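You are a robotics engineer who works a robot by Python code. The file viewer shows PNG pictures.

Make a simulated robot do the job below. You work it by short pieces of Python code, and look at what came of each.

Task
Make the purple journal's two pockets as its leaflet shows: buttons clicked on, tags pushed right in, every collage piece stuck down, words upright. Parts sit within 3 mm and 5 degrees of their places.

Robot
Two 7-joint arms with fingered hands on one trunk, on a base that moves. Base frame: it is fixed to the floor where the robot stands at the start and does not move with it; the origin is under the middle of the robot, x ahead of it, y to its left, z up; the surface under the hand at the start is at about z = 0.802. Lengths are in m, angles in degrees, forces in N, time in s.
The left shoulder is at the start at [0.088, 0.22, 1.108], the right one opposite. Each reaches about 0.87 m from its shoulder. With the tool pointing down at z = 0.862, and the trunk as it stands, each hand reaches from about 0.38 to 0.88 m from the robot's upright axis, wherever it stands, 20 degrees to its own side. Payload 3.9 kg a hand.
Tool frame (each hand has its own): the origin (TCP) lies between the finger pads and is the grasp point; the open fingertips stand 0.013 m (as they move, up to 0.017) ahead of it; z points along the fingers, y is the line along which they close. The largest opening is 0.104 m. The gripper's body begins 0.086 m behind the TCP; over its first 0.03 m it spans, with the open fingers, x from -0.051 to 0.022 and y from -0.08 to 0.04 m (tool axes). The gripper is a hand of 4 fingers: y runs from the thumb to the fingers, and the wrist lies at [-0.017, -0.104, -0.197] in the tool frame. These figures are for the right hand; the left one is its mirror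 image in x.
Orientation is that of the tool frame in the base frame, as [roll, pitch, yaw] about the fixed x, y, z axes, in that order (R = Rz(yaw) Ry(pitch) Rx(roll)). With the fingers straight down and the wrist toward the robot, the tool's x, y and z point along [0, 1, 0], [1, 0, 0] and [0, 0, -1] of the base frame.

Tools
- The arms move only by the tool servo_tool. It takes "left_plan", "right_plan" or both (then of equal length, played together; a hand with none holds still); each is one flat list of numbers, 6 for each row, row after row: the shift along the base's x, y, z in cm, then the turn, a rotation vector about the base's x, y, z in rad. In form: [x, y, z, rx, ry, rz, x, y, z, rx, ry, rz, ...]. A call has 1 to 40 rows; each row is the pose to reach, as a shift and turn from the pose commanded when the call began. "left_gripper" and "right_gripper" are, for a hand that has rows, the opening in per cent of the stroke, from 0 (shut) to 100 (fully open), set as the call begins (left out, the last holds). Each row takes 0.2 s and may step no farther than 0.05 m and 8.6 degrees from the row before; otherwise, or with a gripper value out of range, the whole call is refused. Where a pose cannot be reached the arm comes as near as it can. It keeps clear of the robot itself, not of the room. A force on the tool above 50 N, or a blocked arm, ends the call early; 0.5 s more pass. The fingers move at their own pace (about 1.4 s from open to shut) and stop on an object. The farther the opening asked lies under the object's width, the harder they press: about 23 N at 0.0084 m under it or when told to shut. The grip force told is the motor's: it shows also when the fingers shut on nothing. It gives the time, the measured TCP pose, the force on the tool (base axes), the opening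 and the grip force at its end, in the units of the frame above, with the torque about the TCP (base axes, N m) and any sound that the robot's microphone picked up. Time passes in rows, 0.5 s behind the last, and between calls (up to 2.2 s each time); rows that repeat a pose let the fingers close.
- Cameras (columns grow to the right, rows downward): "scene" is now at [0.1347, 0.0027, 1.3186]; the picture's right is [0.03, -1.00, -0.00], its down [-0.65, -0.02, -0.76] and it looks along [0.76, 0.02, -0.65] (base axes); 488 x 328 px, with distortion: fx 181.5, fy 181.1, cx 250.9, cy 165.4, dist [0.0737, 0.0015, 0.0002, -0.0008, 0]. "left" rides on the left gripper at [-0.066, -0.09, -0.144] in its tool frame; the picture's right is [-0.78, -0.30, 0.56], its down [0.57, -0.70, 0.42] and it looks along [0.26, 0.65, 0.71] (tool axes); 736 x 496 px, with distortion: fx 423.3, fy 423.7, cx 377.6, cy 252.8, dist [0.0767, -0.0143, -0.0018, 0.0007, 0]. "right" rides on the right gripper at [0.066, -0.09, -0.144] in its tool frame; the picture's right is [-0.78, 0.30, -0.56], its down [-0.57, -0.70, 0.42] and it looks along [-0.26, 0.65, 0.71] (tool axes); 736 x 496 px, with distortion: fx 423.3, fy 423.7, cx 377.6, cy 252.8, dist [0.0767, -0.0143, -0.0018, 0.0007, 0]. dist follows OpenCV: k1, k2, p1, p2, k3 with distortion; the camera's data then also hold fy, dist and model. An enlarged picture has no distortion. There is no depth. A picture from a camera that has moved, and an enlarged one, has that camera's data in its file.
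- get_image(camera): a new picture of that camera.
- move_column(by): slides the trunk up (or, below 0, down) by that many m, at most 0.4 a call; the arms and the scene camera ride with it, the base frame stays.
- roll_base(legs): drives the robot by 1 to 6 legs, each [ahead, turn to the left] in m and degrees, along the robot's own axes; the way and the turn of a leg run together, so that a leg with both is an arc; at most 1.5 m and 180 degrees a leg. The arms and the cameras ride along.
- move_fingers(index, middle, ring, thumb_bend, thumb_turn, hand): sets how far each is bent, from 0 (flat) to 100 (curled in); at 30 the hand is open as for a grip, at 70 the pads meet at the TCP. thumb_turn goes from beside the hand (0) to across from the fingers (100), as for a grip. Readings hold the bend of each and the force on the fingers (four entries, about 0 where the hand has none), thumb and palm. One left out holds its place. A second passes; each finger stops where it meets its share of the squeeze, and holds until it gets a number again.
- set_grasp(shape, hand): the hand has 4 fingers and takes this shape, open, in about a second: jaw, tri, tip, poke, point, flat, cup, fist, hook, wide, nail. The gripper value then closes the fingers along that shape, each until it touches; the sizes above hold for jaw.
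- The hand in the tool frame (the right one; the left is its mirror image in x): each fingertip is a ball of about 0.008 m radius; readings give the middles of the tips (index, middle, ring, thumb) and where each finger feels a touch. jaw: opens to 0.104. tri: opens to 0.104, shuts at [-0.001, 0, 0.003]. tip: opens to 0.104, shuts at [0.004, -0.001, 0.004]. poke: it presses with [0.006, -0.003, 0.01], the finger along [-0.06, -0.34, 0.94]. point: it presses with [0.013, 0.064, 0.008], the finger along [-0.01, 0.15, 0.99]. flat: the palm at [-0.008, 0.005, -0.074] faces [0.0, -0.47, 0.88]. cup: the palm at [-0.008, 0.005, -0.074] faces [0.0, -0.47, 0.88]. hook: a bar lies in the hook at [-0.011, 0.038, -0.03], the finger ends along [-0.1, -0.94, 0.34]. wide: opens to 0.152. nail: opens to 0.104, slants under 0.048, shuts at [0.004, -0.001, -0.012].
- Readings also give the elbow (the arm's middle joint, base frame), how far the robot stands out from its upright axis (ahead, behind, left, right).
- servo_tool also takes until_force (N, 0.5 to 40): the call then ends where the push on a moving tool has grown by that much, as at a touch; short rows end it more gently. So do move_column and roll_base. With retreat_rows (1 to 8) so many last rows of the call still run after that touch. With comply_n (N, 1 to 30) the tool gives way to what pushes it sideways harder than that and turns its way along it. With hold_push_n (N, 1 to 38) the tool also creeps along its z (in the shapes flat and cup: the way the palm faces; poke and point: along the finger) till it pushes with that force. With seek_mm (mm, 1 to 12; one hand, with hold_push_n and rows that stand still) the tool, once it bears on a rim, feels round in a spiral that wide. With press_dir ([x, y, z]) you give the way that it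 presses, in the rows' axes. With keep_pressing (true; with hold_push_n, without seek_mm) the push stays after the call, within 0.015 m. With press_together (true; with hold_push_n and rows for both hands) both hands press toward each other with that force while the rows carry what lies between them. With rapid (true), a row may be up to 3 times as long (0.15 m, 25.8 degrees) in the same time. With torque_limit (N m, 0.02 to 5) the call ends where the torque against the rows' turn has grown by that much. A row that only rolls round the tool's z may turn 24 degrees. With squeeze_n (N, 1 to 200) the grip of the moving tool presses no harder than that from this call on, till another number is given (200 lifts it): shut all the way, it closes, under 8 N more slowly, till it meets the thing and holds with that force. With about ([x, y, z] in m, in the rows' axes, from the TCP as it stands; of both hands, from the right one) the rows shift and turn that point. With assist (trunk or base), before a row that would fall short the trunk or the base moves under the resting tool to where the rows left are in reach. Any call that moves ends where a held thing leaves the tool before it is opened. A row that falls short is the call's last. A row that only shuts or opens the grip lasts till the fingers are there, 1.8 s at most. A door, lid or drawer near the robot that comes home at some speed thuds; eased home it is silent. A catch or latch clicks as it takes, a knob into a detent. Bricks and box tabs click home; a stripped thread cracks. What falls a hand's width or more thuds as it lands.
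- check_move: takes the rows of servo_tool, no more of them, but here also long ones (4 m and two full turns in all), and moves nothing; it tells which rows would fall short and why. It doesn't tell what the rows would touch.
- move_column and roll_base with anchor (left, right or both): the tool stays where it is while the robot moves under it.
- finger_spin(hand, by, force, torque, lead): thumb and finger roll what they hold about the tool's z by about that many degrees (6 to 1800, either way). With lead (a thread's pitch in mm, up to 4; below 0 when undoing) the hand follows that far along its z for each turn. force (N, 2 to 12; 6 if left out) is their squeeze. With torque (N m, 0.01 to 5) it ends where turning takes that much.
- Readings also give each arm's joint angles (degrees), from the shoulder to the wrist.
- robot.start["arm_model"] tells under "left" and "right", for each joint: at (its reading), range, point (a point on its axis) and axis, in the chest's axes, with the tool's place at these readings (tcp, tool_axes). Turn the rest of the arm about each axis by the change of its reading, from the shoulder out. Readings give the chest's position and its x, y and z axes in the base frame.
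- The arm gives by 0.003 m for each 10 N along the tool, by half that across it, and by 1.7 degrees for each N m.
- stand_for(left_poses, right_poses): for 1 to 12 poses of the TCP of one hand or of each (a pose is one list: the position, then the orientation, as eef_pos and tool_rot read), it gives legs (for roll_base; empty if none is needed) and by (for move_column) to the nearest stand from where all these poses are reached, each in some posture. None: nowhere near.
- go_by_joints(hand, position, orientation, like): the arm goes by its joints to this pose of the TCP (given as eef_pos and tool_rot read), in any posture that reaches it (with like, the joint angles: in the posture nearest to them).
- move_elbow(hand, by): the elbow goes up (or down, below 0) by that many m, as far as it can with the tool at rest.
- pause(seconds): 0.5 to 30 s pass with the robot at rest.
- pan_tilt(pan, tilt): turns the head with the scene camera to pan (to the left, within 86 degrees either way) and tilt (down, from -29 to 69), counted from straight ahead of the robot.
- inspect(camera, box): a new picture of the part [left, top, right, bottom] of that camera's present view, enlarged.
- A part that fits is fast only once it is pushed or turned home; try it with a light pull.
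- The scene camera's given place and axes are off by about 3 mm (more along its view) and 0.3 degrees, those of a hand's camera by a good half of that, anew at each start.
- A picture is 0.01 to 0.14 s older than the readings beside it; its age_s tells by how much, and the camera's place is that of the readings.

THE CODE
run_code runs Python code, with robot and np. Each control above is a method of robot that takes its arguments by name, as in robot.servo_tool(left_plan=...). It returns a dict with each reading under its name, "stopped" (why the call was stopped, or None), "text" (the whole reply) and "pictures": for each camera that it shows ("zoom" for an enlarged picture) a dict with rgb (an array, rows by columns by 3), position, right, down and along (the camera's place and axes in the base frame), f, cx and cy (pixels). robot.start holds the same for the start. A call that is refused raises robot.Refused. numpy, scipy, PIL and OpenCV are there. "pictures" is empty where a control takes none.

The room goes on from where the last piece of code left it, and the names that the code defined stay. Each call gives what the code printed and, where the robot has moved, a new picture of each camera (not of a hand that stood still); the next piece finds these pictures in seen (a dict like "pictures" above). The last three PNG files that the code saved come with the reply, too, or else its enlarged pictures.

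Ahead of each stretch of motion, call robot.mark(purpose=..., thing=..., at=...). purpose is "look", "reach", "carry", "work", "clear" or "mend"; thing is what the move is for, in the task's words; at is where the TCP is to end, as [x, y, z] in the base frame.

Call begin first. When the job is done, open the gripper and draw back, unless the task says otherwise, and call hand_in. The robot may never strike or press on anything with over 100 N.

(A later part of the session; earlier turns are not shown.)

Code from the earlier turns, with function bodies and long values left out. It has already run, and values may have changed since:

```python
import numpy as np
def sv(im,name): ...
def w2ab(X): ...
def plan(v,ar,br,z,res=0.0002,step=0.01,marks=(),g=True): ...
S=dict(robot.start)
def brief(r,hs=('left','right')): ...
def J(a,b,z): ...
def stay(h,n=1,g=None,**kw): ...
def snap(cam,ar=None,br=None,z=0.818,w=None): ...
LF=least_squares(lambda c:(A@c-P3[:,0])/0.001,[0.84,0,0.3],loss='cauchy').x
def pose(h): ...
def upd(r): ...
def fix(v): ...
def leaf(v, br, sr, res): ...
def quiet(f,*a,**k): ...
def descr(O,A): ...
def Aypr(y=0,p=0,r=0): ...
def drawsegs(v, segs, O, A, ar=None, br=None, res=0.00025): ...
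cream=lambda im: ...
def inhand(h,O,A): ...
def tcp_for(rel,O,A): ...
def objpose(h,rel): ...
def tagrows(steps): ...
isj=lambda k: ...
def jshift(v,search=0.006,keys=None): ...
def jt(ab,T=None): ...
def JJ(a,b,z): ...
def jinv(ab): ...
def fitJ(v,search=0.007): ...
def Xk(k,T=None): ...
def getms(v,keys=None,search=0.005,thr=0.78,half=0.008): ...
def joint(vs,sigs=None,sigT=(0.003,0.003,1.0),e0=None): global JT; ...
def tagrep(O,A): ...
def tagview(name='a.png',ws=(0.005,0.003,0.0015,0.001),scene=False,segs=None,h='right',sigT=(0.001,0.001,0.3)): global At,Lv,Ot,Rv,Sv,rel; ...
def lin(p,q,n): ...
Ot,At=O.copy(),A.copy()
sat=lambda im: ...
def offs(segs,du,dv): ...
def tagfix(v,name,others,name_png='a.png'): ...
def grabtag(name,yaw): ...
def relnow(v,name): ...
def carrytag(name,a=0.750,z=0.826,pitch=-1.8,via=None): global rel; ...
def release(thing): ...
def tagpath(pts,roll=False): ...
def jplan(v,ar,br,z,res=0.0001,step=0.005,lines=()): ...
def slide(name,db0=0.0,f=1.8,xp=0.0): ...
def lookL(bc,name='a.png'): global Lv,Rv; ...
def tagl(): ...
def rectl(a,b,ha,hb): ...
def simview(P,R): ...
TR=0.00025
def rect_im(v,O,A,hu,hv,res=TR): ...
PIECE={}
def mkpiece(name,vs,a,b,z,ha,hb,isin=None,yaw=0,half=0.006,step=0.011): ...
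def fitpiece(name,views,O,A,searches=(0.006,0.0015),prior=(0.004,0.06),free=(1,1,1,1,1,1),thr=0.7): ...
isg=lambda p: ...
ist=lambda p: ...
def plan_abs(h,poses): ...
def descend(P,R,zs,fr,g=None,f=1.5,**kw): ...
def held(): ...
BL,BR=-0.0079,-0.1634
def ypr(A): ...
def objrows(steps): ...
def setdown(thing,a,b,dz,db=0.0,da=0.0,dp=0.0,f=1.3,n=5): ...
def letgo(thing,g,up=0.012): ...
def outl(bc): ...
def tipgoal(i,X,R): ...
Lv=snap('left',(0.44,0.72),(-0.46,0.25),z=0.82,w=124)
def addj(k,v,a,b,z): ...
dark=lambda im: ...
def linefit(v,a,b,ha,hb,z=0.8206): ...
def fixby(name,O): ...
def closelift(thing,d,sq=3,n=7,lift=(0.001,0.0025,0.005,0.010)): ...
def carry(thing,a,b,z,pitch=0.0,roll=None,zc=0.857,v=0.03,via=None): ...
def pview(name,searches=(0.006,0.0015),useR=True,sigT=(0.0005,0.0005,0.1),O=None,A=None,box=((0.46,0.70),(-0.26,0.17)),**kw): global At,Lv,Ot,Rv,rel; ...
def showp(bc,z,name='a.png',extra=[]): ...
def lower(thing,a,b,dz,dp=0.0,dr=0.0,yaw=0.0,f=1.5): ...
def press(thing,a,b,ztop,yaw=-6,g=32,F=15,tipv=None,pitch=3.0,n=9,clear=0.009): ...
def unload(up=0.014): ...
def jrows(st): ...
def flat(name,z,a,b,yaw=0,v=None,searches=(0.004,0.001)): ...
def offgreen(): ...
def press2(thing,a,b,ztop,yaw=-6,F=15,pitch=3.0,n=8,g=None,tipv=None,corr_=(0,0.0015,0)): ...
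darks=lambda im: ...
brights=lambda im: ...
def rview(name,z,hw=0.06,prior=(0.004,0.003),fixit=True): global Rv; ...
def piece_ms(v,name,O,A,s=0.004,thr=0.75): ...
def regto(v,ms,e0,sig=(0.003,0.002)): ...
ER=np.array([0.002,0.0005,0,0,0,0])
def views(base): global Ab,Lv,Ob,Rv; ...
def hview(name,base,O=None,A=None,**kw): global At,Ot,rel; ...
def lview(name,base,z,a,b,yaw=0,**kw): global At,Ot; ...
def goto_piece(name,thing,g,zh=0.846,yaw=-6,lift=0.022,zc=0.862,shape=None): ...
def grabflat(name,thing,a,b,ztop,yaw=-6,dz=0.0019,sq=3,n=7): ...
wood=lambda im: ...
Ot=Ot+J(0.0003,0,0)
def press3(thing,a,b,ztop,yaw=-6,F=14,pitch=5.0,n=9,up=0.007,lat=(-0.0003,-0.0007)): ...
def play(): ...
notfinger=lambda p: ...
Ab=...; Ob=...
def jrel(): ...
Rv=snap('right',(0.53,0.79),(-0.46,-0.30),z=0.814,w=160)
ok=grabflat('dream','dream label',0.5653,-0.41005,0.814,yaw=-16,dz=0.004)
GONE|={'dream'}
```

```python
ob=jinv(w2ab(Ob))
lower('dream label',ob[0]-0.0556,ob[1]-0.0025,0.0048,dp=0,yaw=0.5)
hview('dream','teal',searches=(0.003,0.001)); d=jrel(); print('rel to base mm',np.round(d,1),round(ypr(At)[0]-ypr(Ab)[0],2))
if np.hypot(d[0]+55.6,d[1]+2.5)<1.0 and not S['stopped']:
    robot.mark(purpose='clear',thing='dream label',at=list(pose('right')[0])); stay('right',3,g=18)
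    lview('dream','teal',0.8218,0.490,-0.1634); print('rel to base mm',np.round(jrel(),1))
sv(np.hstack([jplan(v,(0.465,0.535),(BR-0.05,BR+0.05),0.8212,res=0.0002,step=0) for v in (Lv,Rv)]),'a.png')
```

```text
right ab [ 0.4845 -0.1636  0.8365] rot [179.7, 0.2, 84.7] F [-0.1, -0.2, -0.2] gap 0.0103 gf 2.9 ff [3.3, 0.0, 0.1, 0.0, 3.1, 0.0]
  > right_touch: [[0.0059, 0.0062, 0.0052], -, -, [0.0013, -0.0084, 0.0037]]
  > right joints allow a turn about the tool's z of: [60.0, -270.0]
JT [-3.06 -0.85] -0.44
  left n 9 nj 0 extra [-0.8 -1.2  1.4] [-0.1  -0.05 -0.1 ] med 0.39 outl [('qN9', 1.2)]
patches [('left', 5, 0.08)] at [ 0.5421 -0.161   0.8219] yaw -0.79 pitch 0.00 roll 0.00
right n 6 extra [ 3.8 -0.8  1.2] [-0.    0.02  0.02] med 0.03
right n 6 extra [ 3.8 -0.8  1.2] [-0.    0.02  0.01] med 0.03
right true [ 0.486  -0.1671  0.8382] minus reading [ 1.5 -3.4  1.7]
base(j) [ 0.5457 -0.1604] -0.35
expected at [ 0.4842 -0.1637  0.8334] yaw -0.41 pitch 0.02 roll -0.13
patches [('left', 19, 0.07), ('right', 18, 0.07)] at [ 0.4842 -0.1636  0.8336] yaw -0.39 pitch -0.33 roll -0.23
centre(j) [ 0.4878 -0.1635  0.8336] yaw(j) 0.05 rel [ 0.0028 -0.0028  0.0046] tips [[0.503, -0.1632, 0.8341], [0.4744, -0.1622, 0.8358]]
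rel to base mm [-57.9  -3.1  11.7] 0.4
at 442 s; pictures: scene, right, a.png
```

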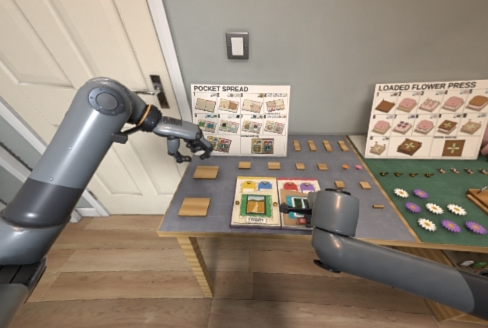

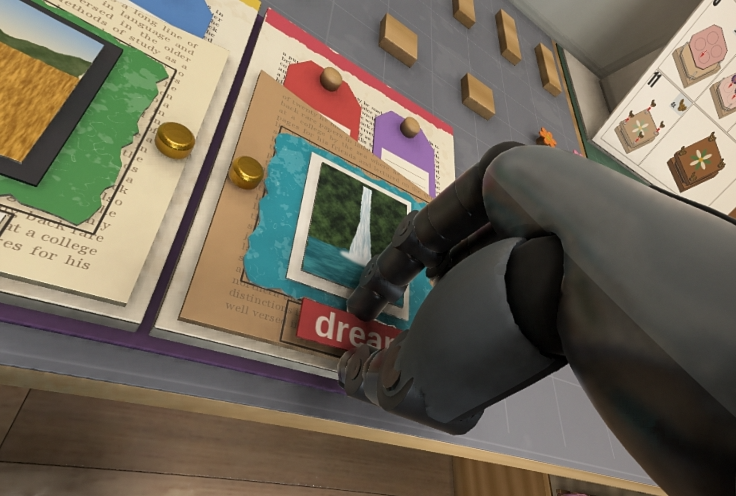

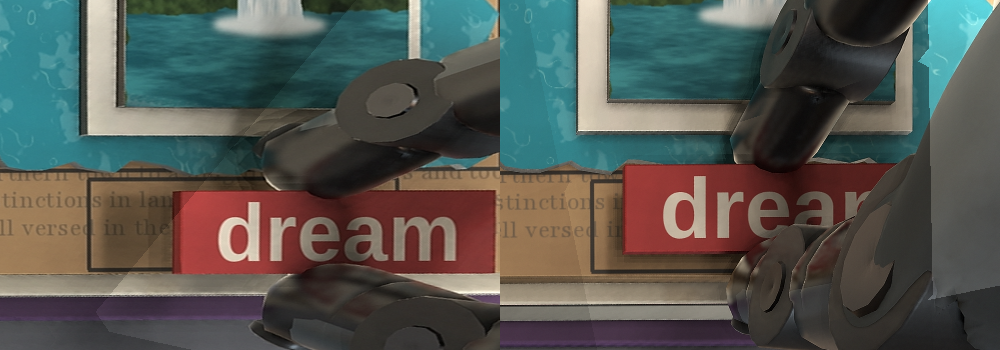

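```python
def trim(name,base,want,thing,g,zland,tol=1.0):
    d=jrel(); e=(np.array(want)-d[:2])/1000
    robot.mark(purpose='carry',thing=thing,at=list(pose('right')[0]+J(e[0],e[1],0)))
    r=upd(robot.servo_tool(right_plan=jrows([(e[0]*0.6,e[1]*0.6,0),(e[0],e[1],0)]))); brief(r,['right'])
    hview(name,base,searches=(0.003,0.001)); return drop(name,base,want,thing,g,zland,tol)
def drop(name,base,want,thing,g,zland,tol=1.0):
    d=jrel(); print('rel to base mm',np.round(d,1),round(ypr(At)[0]-ypr(Ab)[0],2))
    if np.hypot(*(d[:2]-want))<tol and not S['stopped']:
        robot.mark(purpose='clear',thing=thing,at=list(pose('right')[0])); stay('right',3,g=g); o=jinv(w2ab(Ot))
        lview(name,base,zland,o[0],o[1]); print('landed: rel to base mm',np.round(jrel(),1),round(ypr(At)[0]-ypr(Ab)[0],2)); return True
trim('dream','teal',(-55.6,-2.5),'dream label',18,0.8218)
sv(np.hstack([jplan(v,(0.465,0.535),(BR-0.05,BR+0.05),0.8212,res=0.0002,step=0) for v in (Lv,Rv)]),'a.png')
```

```text
right ab [ 0.488  -0.1648  0.8373] rot [179.7, 0.2, 84.7] F [0.1, 0.1, -0.5] gap 0.0103 gf 2.6 ff [3.2, 0.1, 0.1, 0.0, 3.2, 0.0]
  > right_touch: [[0.0058, 0.0058, 0.0047], -, -, [0.0022, -0.0092, 0.0042]]
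  > right joints allow a turn about the tool's z of: [60.0, -270.0]
JT [-3.38 -0.71] -0.44
  left n 9 nj 0 extra [-0.8 -1.4  1.4] [-0.1  -0.05 -0.1 ] med 0.42 outl [('qN0', 0.8), ('qN9', 1.0)]
patches [('left', 5, 0.1)] at [ 0.5419 -0.1607  0.8219] yaw -0.75 pitch 0.00 roll 0.00
right n 6 extra [ 2.4 -0.5 -0. ] [ 0.01 -0.   -0.01] med 0.03
right n 6 extra [ 2.4 -0.5 -0. ] [ 0.01 -0.   -0.  ] med 0.02
right true [ 0.4886 -0.1665  0.8389] minus reading [ 0.6 -1.8  1.6]
base(j) [ 0.5458 -0.1603] -0.31
expected at [ 0.4867 -0.1631  0.8343] yaw -0.36 pitch -0.32 roll -0.22
patches [('left', 19, 0.06), ('right', 18, 0.07)] at [ 0.4868 -0.1632  0.8341] yaw -0.35 pitch -0.41 roll -0.12
centre(j) [ 0.4908 -0.1632  0.8341] yaw(j) 0.09 rel [ 0.0027 -0.0027  0.0047] tips [[0.5058, -0.1627, 0.8348], [0.4773, -0.1617, 0.8365]]
rel to base mm [-55.1  -2.9  12.2] 0.4
right ab [ 0.4886 -0.1665  0.8389] rot [179.7, 0.2, 84.7] F [-0.1, -0.2, -0.7] gap 0.0174 gf 0.0 ff [0.0, 0.0, 0.0, 0.0, 0.0, 0.0]
  > right joints allow a turn about the tool's z of: [60.0, -270.0]
JT [-3.12 -1.12] -0.49
  left n 9 nj 0 extra [-0.7 -1.3  1.2] [-0.1  -0.05 -0.11] med 0.42 outl [('qN8', 0.8), ('qN9', 1.2), ('qN11', 0.6)]
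patches [('left', 5, 0.07)] at [ 0.5418 -0.1612  0.8219] yaw -0.79 pitch 0.00 roll 0.00
right n 6 extra [ 2.8 -0.3  0.2] [-0.    0.01  0.01] med 0.03
right n 6 extra [ 2.8 -0.3  0.3] [-0.    0.01  0.01] med 0.03
right true [ 0.4885 -0.1672  0.8387] minus reading [ 0.5 -2.3  1.5]
base(j) [ 0.5456 -0.1604] -0.29
patches [('left', 19, 0.05)] at [ 0.4865 -0.1639  0.8218] yaw -1.86 pitch 0.00 roll 0.00
   -> ['left'] centre(j) [ 0.4903 -0.1636] yaw(j) -1.37
patches [('right', 19, 0.03)] at [ 0.4866 -0.1638  0.8218] yaw -1.69 pitch 0.00 roll 0.00
   -> ['right'] centre(j) [ 0.4904 -0.1634] yaw(j) -1.20
patches [('left', 19, 0.11), ('right', 19, 0.08)] at [ 0.4866 -0.1638  0.8218] yaw -1.77 pitch 0.00 roll 0.00
   -> ['left', 'right'] centre(j) [ 0.4904 -0.1635] yaw(j) -1.28
tips [[0.5116, -0.164, 0.8338], [0.4754, -0.1618, 0.8362]]
landed: rel to base mm [-55.2  -3.   -0.1] -0.98
at 445 s; pictures: scene, right, a.png
```

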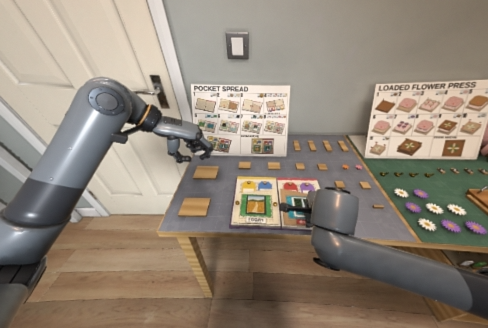

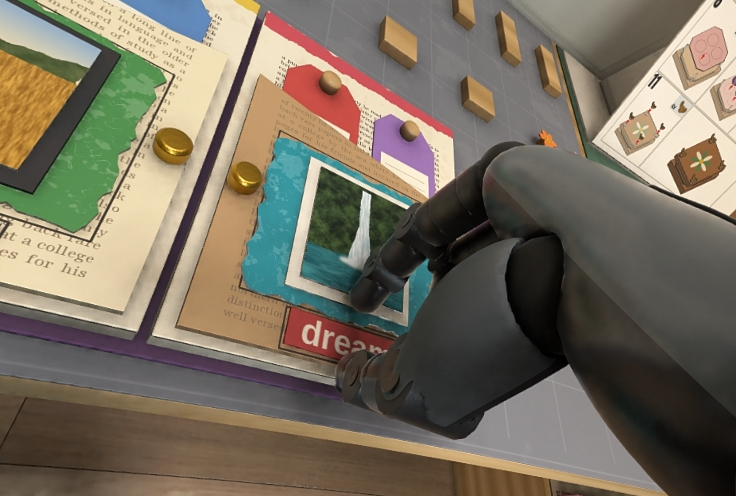

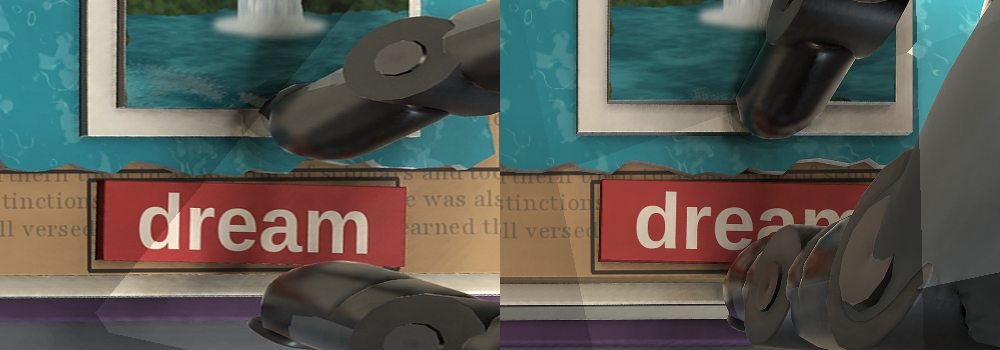

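```python
import inspect as _i
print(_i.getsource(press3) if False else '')
press3('dream label',0.4903,-0.1635,0.8218,yaw=-16,pitch=0.0,up=0.005,lat=(0,-0.0005),F=13)
lview('dream','teal',0.8218,0.4903,-0.1635)
```

```text
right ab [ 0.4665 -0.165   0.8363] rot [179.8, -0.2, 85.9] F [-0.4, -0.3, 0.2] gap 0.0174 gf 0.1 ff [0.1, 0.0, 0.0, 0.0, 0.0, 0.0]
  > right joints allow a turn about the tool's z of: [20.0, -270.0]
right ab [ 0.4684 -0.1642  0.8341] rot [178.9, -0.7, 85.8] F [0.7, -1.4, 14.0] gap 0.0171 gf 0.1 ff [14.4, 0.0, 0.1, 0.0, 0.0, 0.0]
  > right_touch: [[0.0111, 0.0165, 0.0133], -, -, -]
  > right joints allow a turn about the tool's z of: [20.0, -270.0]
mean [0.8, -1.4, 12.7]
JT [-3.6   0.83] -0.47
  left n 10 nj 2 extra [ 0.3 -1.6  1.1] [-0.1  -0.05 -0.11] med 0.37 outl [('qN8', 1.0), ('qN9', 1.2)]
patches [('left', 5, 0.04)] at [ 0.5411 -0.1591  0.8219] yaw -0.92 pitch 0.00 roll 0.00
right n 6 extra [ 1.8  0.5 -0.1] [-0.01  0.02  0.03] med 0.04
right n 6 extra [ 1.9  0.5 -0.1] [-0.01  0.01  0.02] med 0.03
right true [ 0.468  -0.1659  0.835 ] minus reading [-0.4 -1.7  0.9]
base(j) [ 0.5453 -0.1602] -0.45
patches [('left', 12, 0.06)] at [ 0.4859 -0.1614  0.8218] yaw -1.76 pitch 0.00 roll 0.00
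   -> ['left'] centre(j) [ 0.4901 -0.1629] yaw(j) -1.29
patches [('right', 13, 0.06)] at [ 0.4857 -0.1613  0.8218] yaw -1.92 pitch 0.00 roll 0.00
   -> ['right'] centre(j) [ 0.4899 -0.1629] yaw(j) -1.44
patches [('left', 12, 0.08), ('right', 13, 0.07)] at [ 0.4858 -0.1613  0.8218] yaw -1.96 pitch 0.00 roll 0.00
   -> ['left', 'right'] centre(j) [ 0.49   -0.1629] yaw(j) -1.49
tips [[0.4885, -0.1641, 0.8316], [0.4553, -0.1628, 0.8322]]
at 448 s; pictures: scene, right, 6697_zoom.png, 6698_zoom.png, 6699_zoom.png
```

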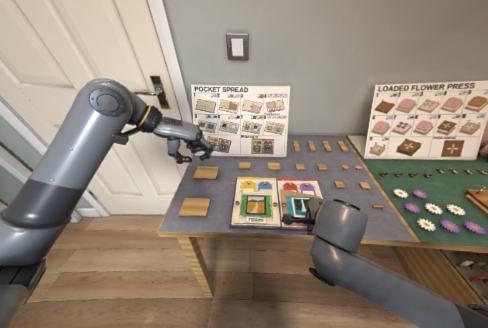

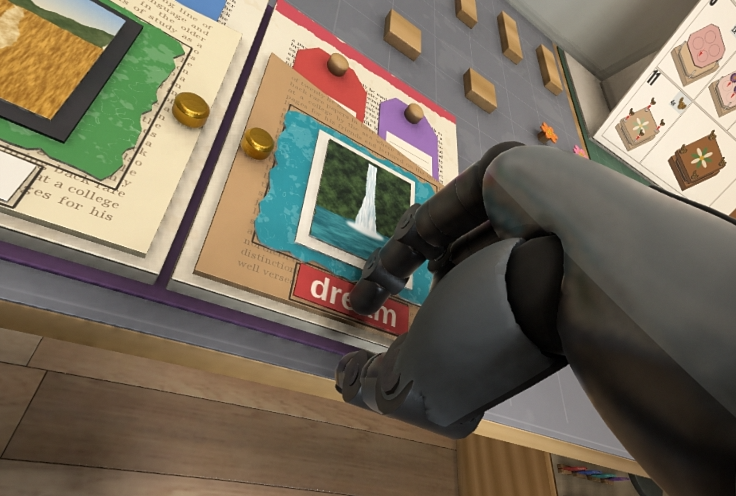

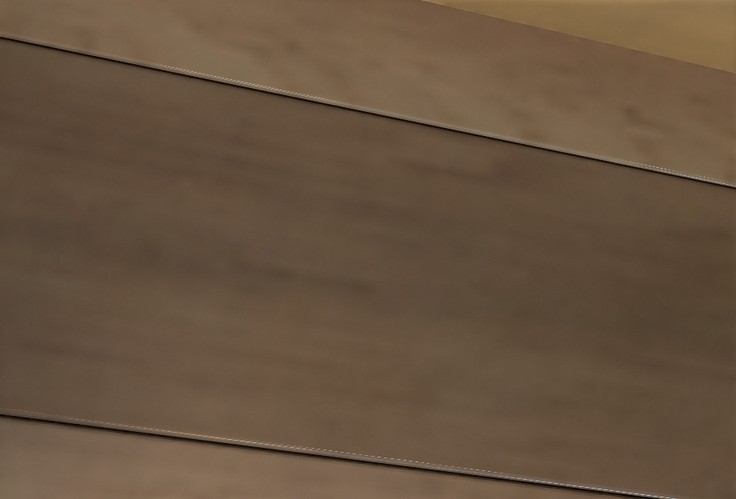

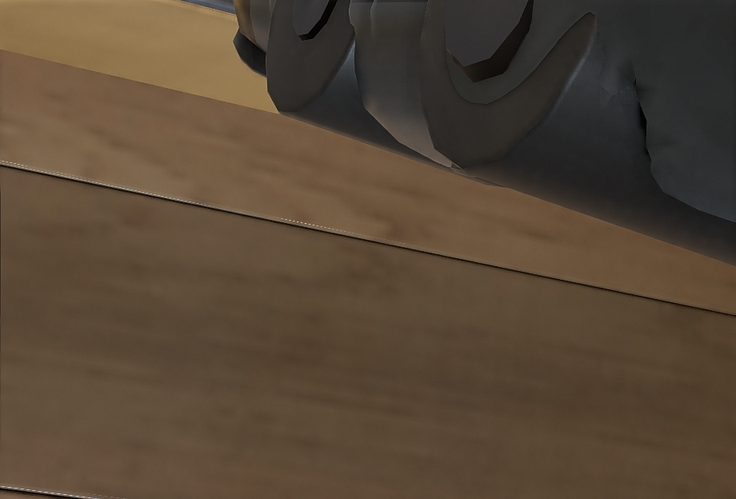

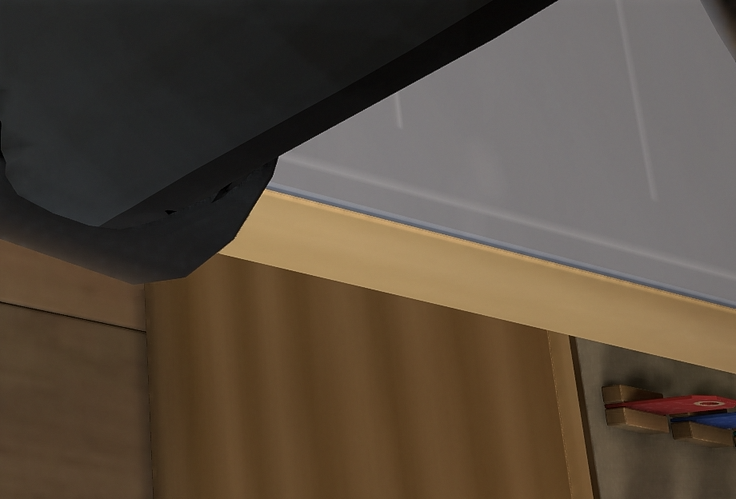

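```python
import inspect as _i
from PIL import Image
z1=robot.inspect(camera='scene',box=[188,112,240,160]); z2=robot.inspect(camera='scene',box=[238,112,292,160])
Image.fromarray(z1['pictures']['zoom']['rgb']).save('a.png'); Image.fromarray(z2['pictures']['zoom']['rgb']).save('b.png')
Image.fromarray(robot.get_image(camera='left')['pictures']['left']['rgb']).save('c.png')
import os; print([f for f in os.listdir('.') if f.endswith('.png') and not f[0].isdigit()])
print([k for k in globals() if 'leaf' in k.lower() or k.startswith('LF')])
```

```text
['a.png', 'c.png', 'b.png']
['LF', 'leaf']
at 448 s; pictures: a.png, b.png, c.png
```

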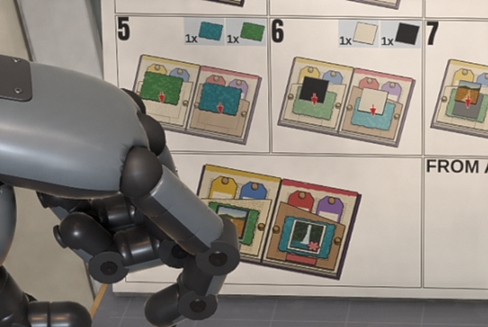

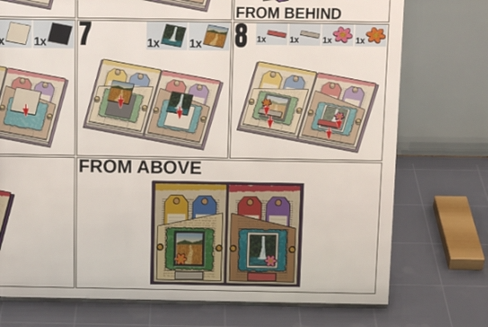

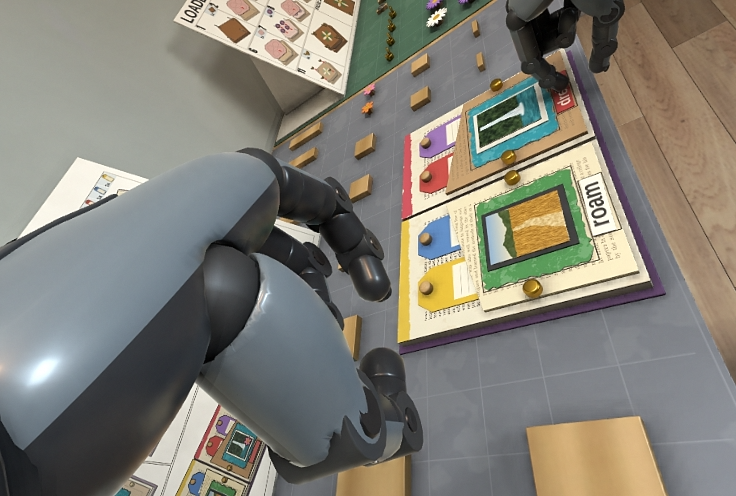

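```python
print(type(LF),type(leaf))
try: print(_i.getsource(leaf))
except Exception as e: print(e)
if isinstance(LF,dict): print(LF.keys())
elif hasattr(LF,'shape'): print(LF.shape)
else: print(LF)
z3=robot.inspect(camera='scene',box=[250,136,277,156]); Image.fromarray(z3['pictures']['zoom']['rgb']).resize((1100,int(1100*z3['pictures']['zoom']['rgb'].shape[0]/z3['pictures']['zoom']['rgb'].shape[1])),Image.BICUBIC).save('a.png')
z4=robot.inspect(camera='left',box=[170,390,290,496]); Image.fromarray(z4['pictures']['zoom']['rgb']).save('b.png')
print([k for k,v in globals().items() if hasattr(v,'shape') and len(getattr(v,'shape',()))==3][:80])
```

```text
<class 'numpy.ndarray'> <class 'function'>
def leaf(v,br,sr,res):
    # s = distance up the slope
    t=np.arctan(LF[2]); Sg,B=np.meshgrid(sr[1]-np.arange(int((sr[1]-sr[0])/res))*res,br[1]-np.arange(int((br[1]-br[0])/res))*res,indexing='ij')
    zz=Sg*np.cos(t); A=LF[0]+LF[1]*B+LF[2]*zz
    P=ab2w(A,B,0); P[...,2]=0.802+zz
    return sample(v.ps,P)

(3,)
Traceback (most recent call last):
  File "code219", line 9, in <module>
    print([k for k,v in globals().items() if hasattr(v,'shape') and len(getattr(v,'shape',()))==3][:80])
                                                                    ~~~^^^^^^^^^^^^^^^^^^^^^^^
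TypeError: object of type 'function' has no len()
at 448 s; pictures: a.png, b.png
```

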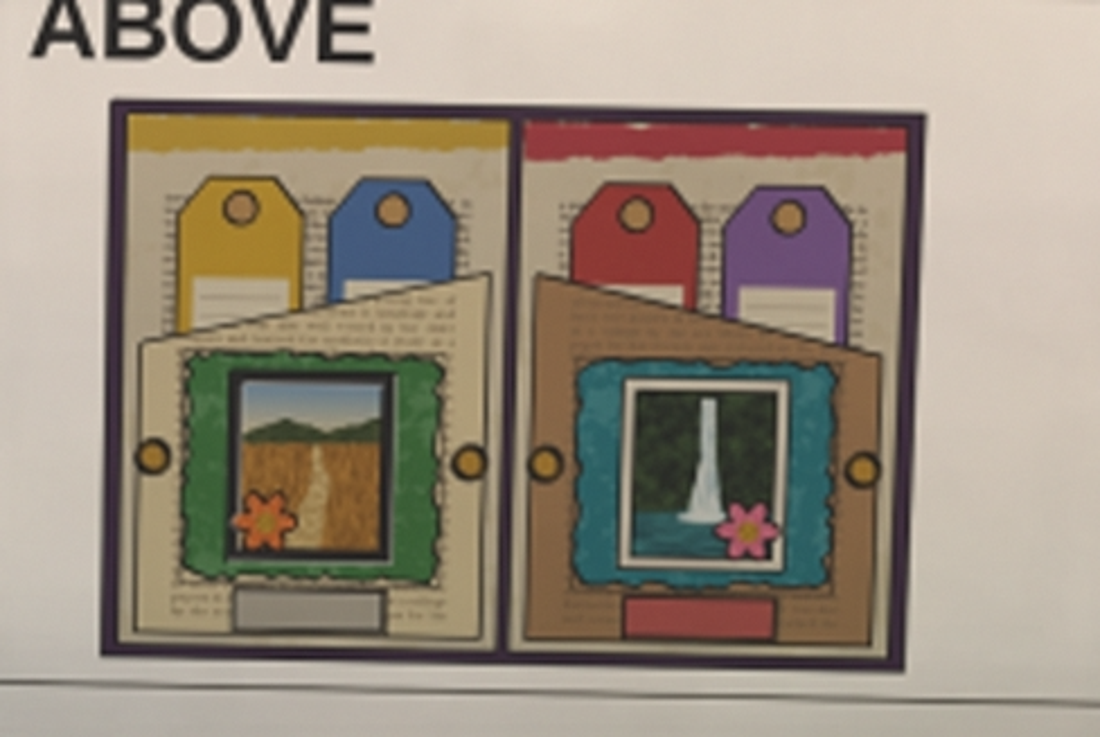

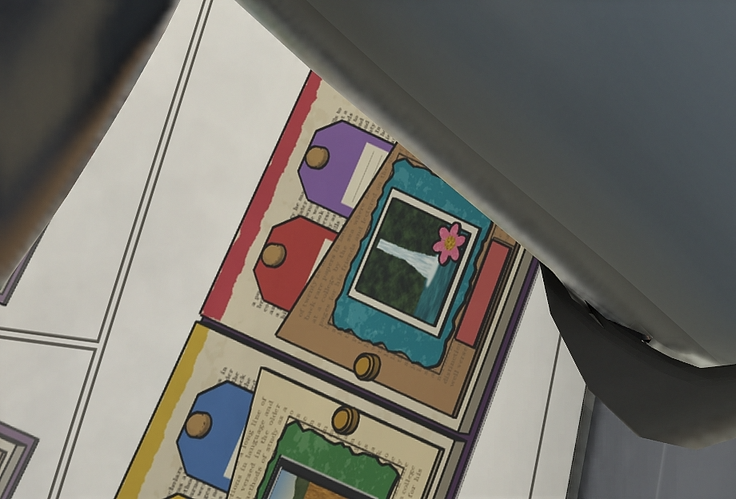

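```python
goto_piece('orange','orange flower',34,zh=0.842,yaw=-13)
brief(S,['right'])
O,A=rview('orange',0.814,hw=0.035)
```

```text
right ab [ 0.7619 -0.3766  0.8413] rot [179.4, -0.1, 88.9] F [0.2, 0.6, -0.1] gap 0.0338 gf 0.0 ff [0.0, 0.0, 0.1, 0.0, 0.0, 0.0]
  > right joints allow a turn about the tool's z of: [80.0, -60.0]
right ab [ 0.7619 -0.3766  0.8413] rot [179.4, -0.1, 88.9] F [0.2, 0.6, -0.1] gap 0.0338 gf 0.0 ff [0.0, 0.0, 0.1, 0.0, 0.0, 0.0]
  > right joints allow a turn about the tool's z of: [80.0, -60.0]
right true [ 0.7617 -0.3784  0.8422] minus reading [-0.2 -1.8  0.9]
patches [('right', 9, 0.05)] at [ 0.76   -0.375   0.8145] yaw 0.00 pitch 0.01 roll -0.01
true [ 0.7613 -0.3786  0.8417]
[[ 0.7869 -0.3754  0.8384]
 [ 0.7354 -0.372   0.8386]]
at 453 s; pictures: scene, right, a.png
```

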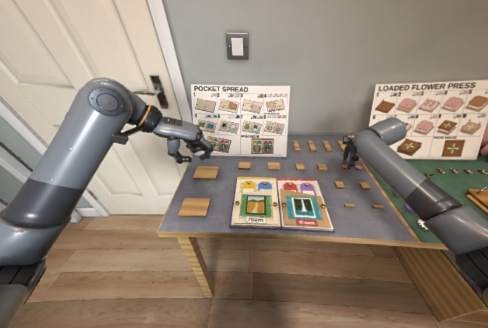

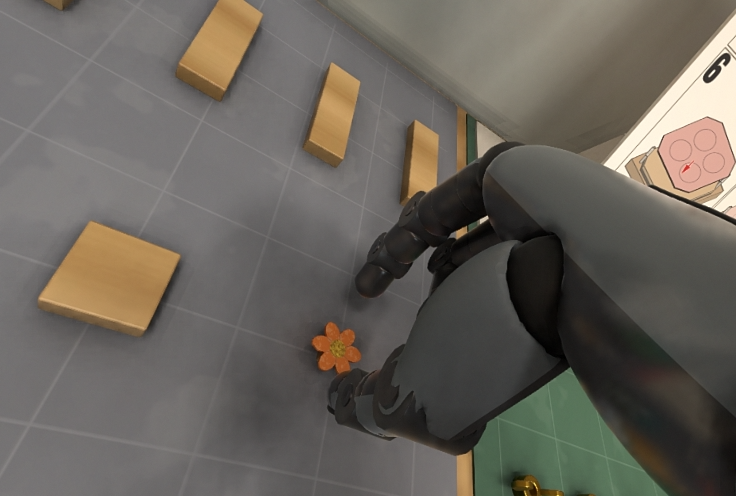

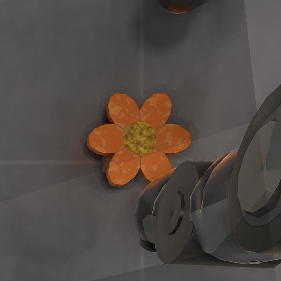

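```python
o=w2ab(O)
held=grabflat('orange','orange flower',o[0],o[1],0.814,yaw=-13,dz=0.0038)
print('held',held)
GONE.add('orange')
O,A=rview('orange',0.824,hw=0.035,fixit=False,prior=(0.006,0.05))
rel=inhand('right',O,A); print(descr(O,A),np.round(rel[0],4))
```

```text
right ab [ 0.7577 -0.377   0.817 ] rot [179.3, -0.1, 88.9] F [0.1, 0.4, -0.3] gap 0.0338 gf 0.0 ff [0.0, 0.1, 0.0, 0.0, 0.0, 0.0]
  > right joints allow a turn about the tool's z of: [80.0, -60.0]
right ab [ 0.7575 -0.377   0.8173] rot [179.3, -0.1, 88.9] F [0.5, 0.0, 0.8] gap 0.0177 gf 2.7 ff [2.7, 0.1, 0.1, 0.0, 2.8, 0.0]
  > right_touch: [[0.0057, 0.0117, 0.0048], -, -, [0.0006, -0.0117, 0.0036]]
  > right joints allow a turn about the tool's z of: [80.0, -60.0]
[[0.0081, 0.0174, 0.0051], [-0.0113, -0.0033, -0.0512], [-0.03, -0.0063, -0.0591], [-0.0001, -0.0174, 0.0031]]
right ab [ 0.7581 -0.3785  0.8269] rot [179.3, -0.1, 88.9] F [0.1, -0.2, 0.4] gap 0.0177 gf 3.1 ff [2.6, 0.1, 0.0, 0.0, 2.7, 0.0]
  > right_touch: [[0.0049, 0.0117, 0.005], -, -, [-0.0001, -0.0114, 0.004]]
  > right joints allow a turn about the tool's z of: [80.0, -60.0]
held True
right true [ 0.7579 -0.3804  0.8278] minus reading [-0.2 -1.8  0.9]
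patches [('right', 6, 0.08)] at [ 0.757  -0.3776  0.8233] yaw 0.00 pitch 0.47 roll -1.72
[[ 0.7768 -0.3764  0.8229]
 [ 0.741  -0.3766  0.8245]]
at [ 0.757  -0.3776  0.8233] yaw 0.00 pitch 0.47 roll -1.72 [ 0.0025 -0.0015  0.0045]
at 458 s; pictures: scene, right, a.png
```

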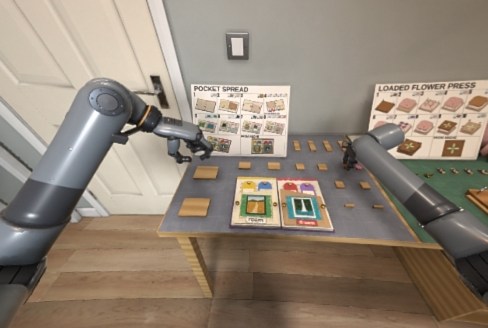

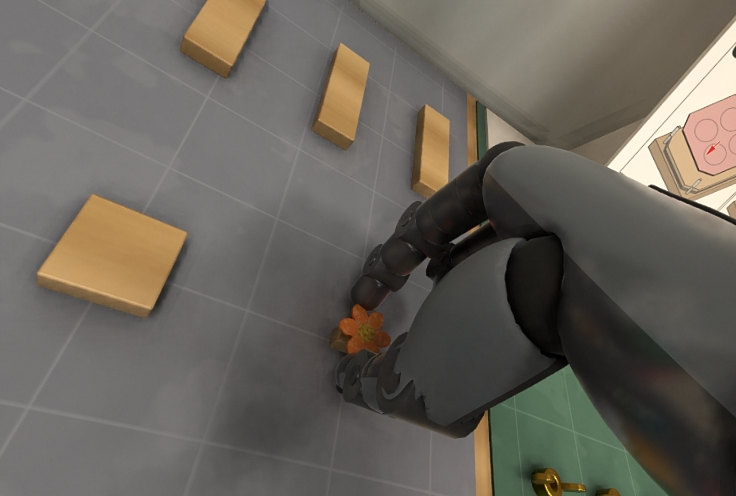

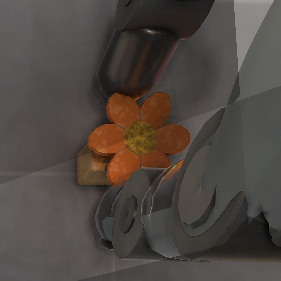

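```python
carry('orange flower',0.5253+0.001,0.0100-0.0005,0.8385,pitch=0.0,roll=0.0,v=0.036)
brief(S,['right'])
hview('orange','green')
print(np.round(jrel(),1))
```

```text
right ab [0.5249 0.0059 0.845 ] rot [179.3, -1.6, 88.5] F [-0.2, 0.1, -0.1] gap 0.0054 gf 0.2 ff [0.1, 0.0, 0.1, 0.0, 0.0, 0.0]
STOPPED: stopped in row 17 (right hand): the held thing left the tool; the commanded pose is now the measured one
  > right joints allow a turn about the tool's z of: [10.0, -220.0]
  > stopped in row 17 (right hand): the held thing left the tool; the commanded pose is now the measured one
right ab [0.5249 0.0059 0.845 ] rot [179.3, -1.6, 88.5] F [-0.2, 0.1, -0.1] gap 0.0054 gf 0.2 ff [0.1, 0.0, 0.1, 0.0, 0.0, 0.0]
STOPPED: stopped in row 17 (right hand): the held thing left the tool; the commanded pose is now the measured one
  > right joints allow a turn about the tool's z of: [10.0, -220.0]
  > stopped in row 17 (right hand): the held thing left the tool; the commanded pose is now the measured one
JT [-4.08  0.67] -0.6
  left n 9 nj 2 extra [-0.1 -0.7  0.9] [-0.11 -0.05 -0.11] med 0.39 outl [('qN9', 1.2)]
patches [('left', 7, 0.02)] at [ 0.5434 -0.0061  0.8219] yaw -0.33 pitch 0.00 roll 0.00
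right n 2 extra [ 2.1  0.4 -0.3] [0. 0. 0.] med 0.02
right n 4 extra [ 2.   0.4 -0.4] [-0.    0.01  0.01] med 0.04
right true [0.5245 0.0042 0.8462] minus reading [-0.3 -1.7  1.2]
base(j) [ 0.5466 -0.0071] 0.27
expected at [0.5237 0.0071 0.8417] yaw -0.40 pitch 0.13 roll -0.25
too few patches 0
centre(j) [0.5268 0.0058 0.8417] yaw(j) 0.20 rel [ 0.0025 -0.0015  0.0045] tips [[0.5388, 0.0089, 0.8415], [0.517, 0.0058, 0.8427]]
[-19.8  13.   19.8]
at 462 s; pictures: scene, right, 6770_zoom.png, 6771_zoom.png, 6772_zoom.png
```

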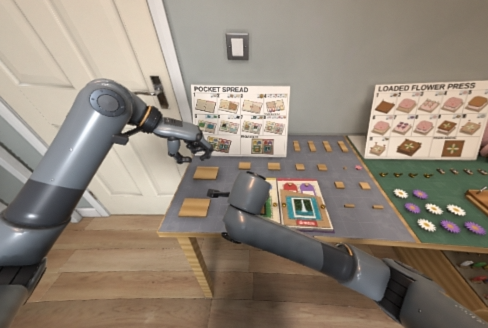

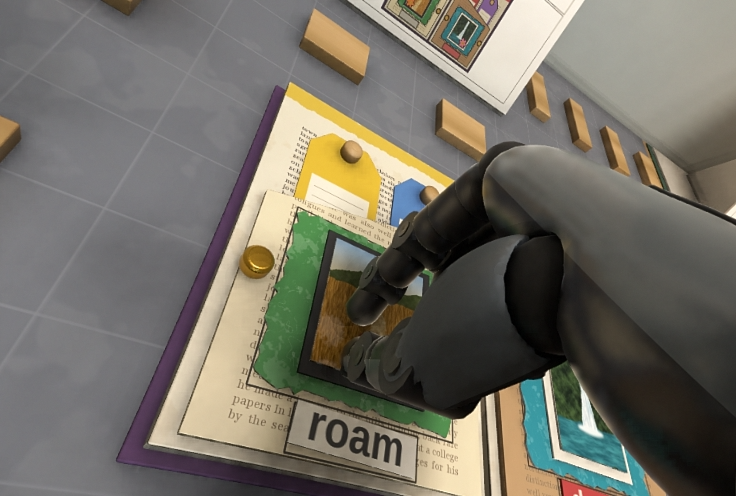

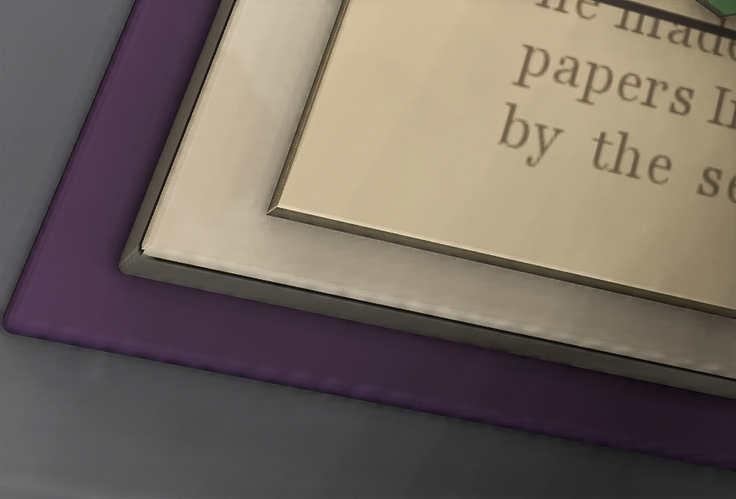

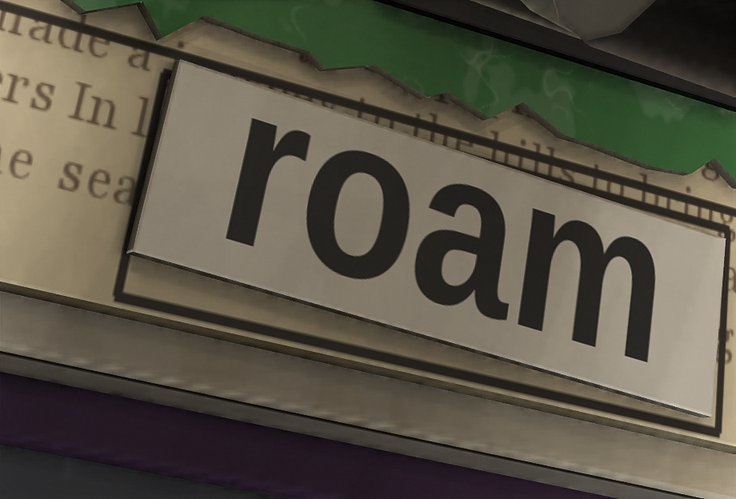

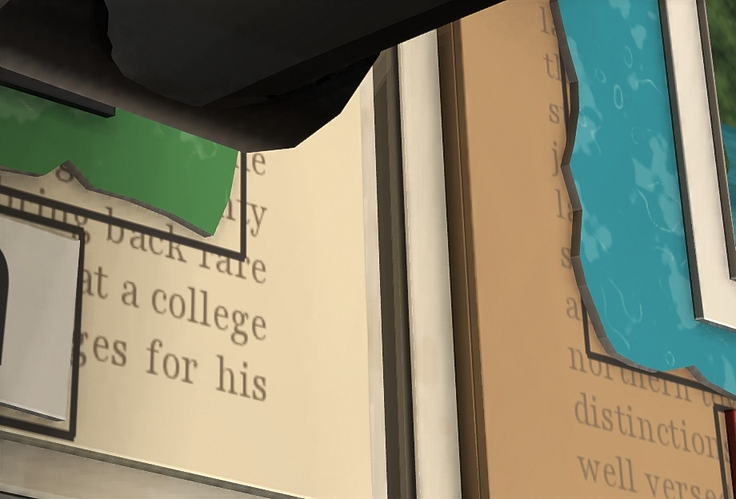

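```python
Image.fromarray(robot.get_image(camera='left')['pictures']['left']['rgb']).save('a.png')
z=robot.inspect(camera='left',box=[440,110,680,340]); Image.fromarray(z['pictures']['zoom']['rgb']).save('b.png')
z=robot.inspect(camera='scene',box=[200,160,350,250]); Image.fromarray(z['pictures']['zoom']['rgb']).save('c.png')
print(S['text'])
```

```text
t: 461.5
left_eef_pos: [0.5225, 0.2779, 0.9914]
left_tool_rot: [172.3, 0.0, 31.5]
left_wrist_force: [-0.9, -0.4, 0.3]
left_torque: [0.01, 0.02, 0.01]
left_finger_gap: 0.0229
left_gripper_force: 0.1
left_shape: nail
left_bend: [72.0, 93.0, 95.0, 50.0, 100.0]
left_finger forces: [0.1, 0.0, 0.0, 0.1, 0.1, 0.0]
left_fingertips: [[-0.0083, 0.0179, -0.0124], [0.0106, -0.0038, -0.0462], [0.0295, -0.0079, -0.0542], [-0.001, -0.0194, -0.0126]]
left_joint angles: [33.7, 47.4, -3.5, 115.2, 88.1, -91.3, -21.3]
left_elbow: [0.1856, 0.455, 0.9673]
right_eef_pos: [0.5126, 0.1131, 0.845]
right_tool_rot: [179.3, -1.6, 88.5]
right_wrist_force: [-0.2, 0.1, -0.1]
right_torque: [0.0, 0.02, 0.01]
right_finger_gap: 0.0054
right_gripper_force: 0.2
right_shape: tip
right_bend: [68.0, 93.0, 95.0, 68.0, 100.0]
right_finger forces: [0.1, 0.0, 0.1, 0.0, 0.0, 0.0]
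right_fingertips: [[0.0081, 0.0095, 0.005], [-0.0117, -0.0041, -0.046], [-0.0293, -0.0071, -0.054], [0.0003, -0.0111, 0.0033]]
right_joint angles: [37.9, 20.8, -56.7, 117.3, 6.6, -108.7, 81.1]
right_elbow: [0.355, -0.2179, 0.8992]
right joints allow a turn about the tool's z of: [10.0, -220.0]
trunk travel left (down, up): [-0.556, 0.384]
robot x, y, heading: [0.0307, -0.0016, 11.6]
stands out: [0.59, 0.238, 0.496, 0.347]
chest position: [0.0314, 0.0, 1.1036]
chest axes: [[0.9795, 0.2013, -0.0002], [-0.2013, 0.9795, 0.0001], [0.0002, -0.0001, 1.0]]
head pan, tilt: [1.9, 40.7]
stopped in row 17 (right hand): the held thing left the tool; the commanded pose is now the measured one
at 462 s; pictures: a.png, b.png, c.png
```

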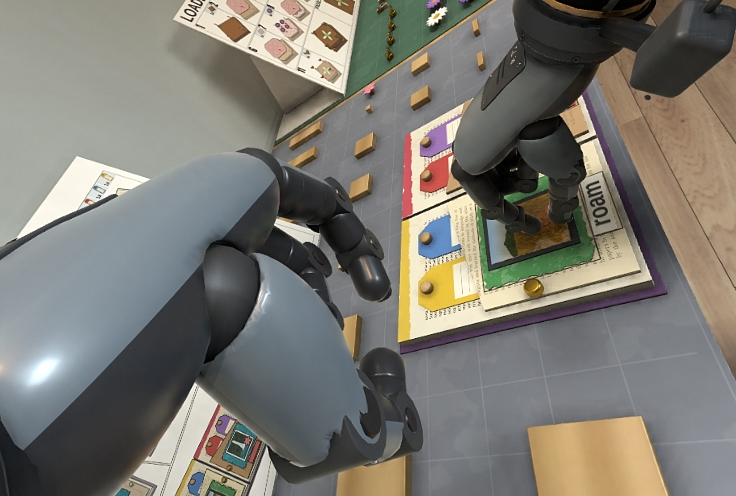

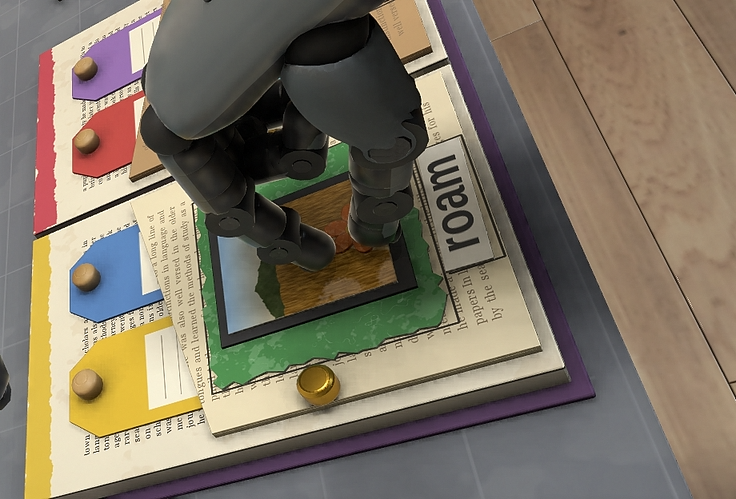

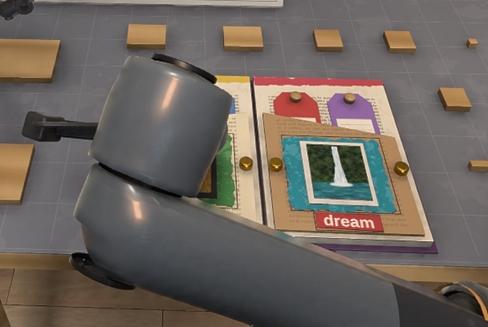

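```python
z=robot.inspect(camera='left',box=[520,185,590,240]); Image.fromarray(np.clip(z['pictures']['zoom']['rgb']*1.6,0,255).astype('uint8')).save('a.png')
z=robot.inspect(camera='right',box=[310,280,440,400]); Image.fromarray(np.clip(z['pictures']['zoom']['rgb']*1.6,0,255).astype('uint8')).save('b.png')
```

```text
at 462 s; pictures: a.png, b.png
```

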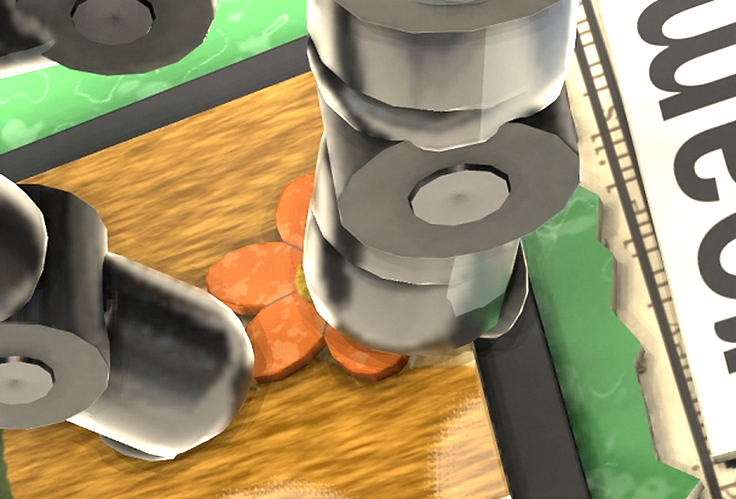

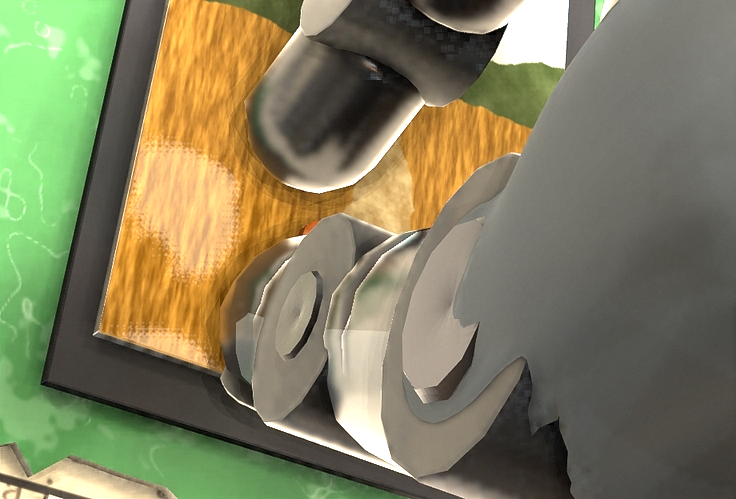

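```python
im=jplan(Lv,(0.505,0.555),(-0.035,0.03),0.8255,res=0.00007,step=0.005)
Image.fromarray(np.clip(im*1.4,0,255).astype('uint8')).save('a.png')
Image.fromarray(PIECE['orange']['im']).resize((582,582),Image.BICUBIC).save('b.png')
print(TR)
```

```text
0.00025
at 462 s; pictures: a.png, b.png
```

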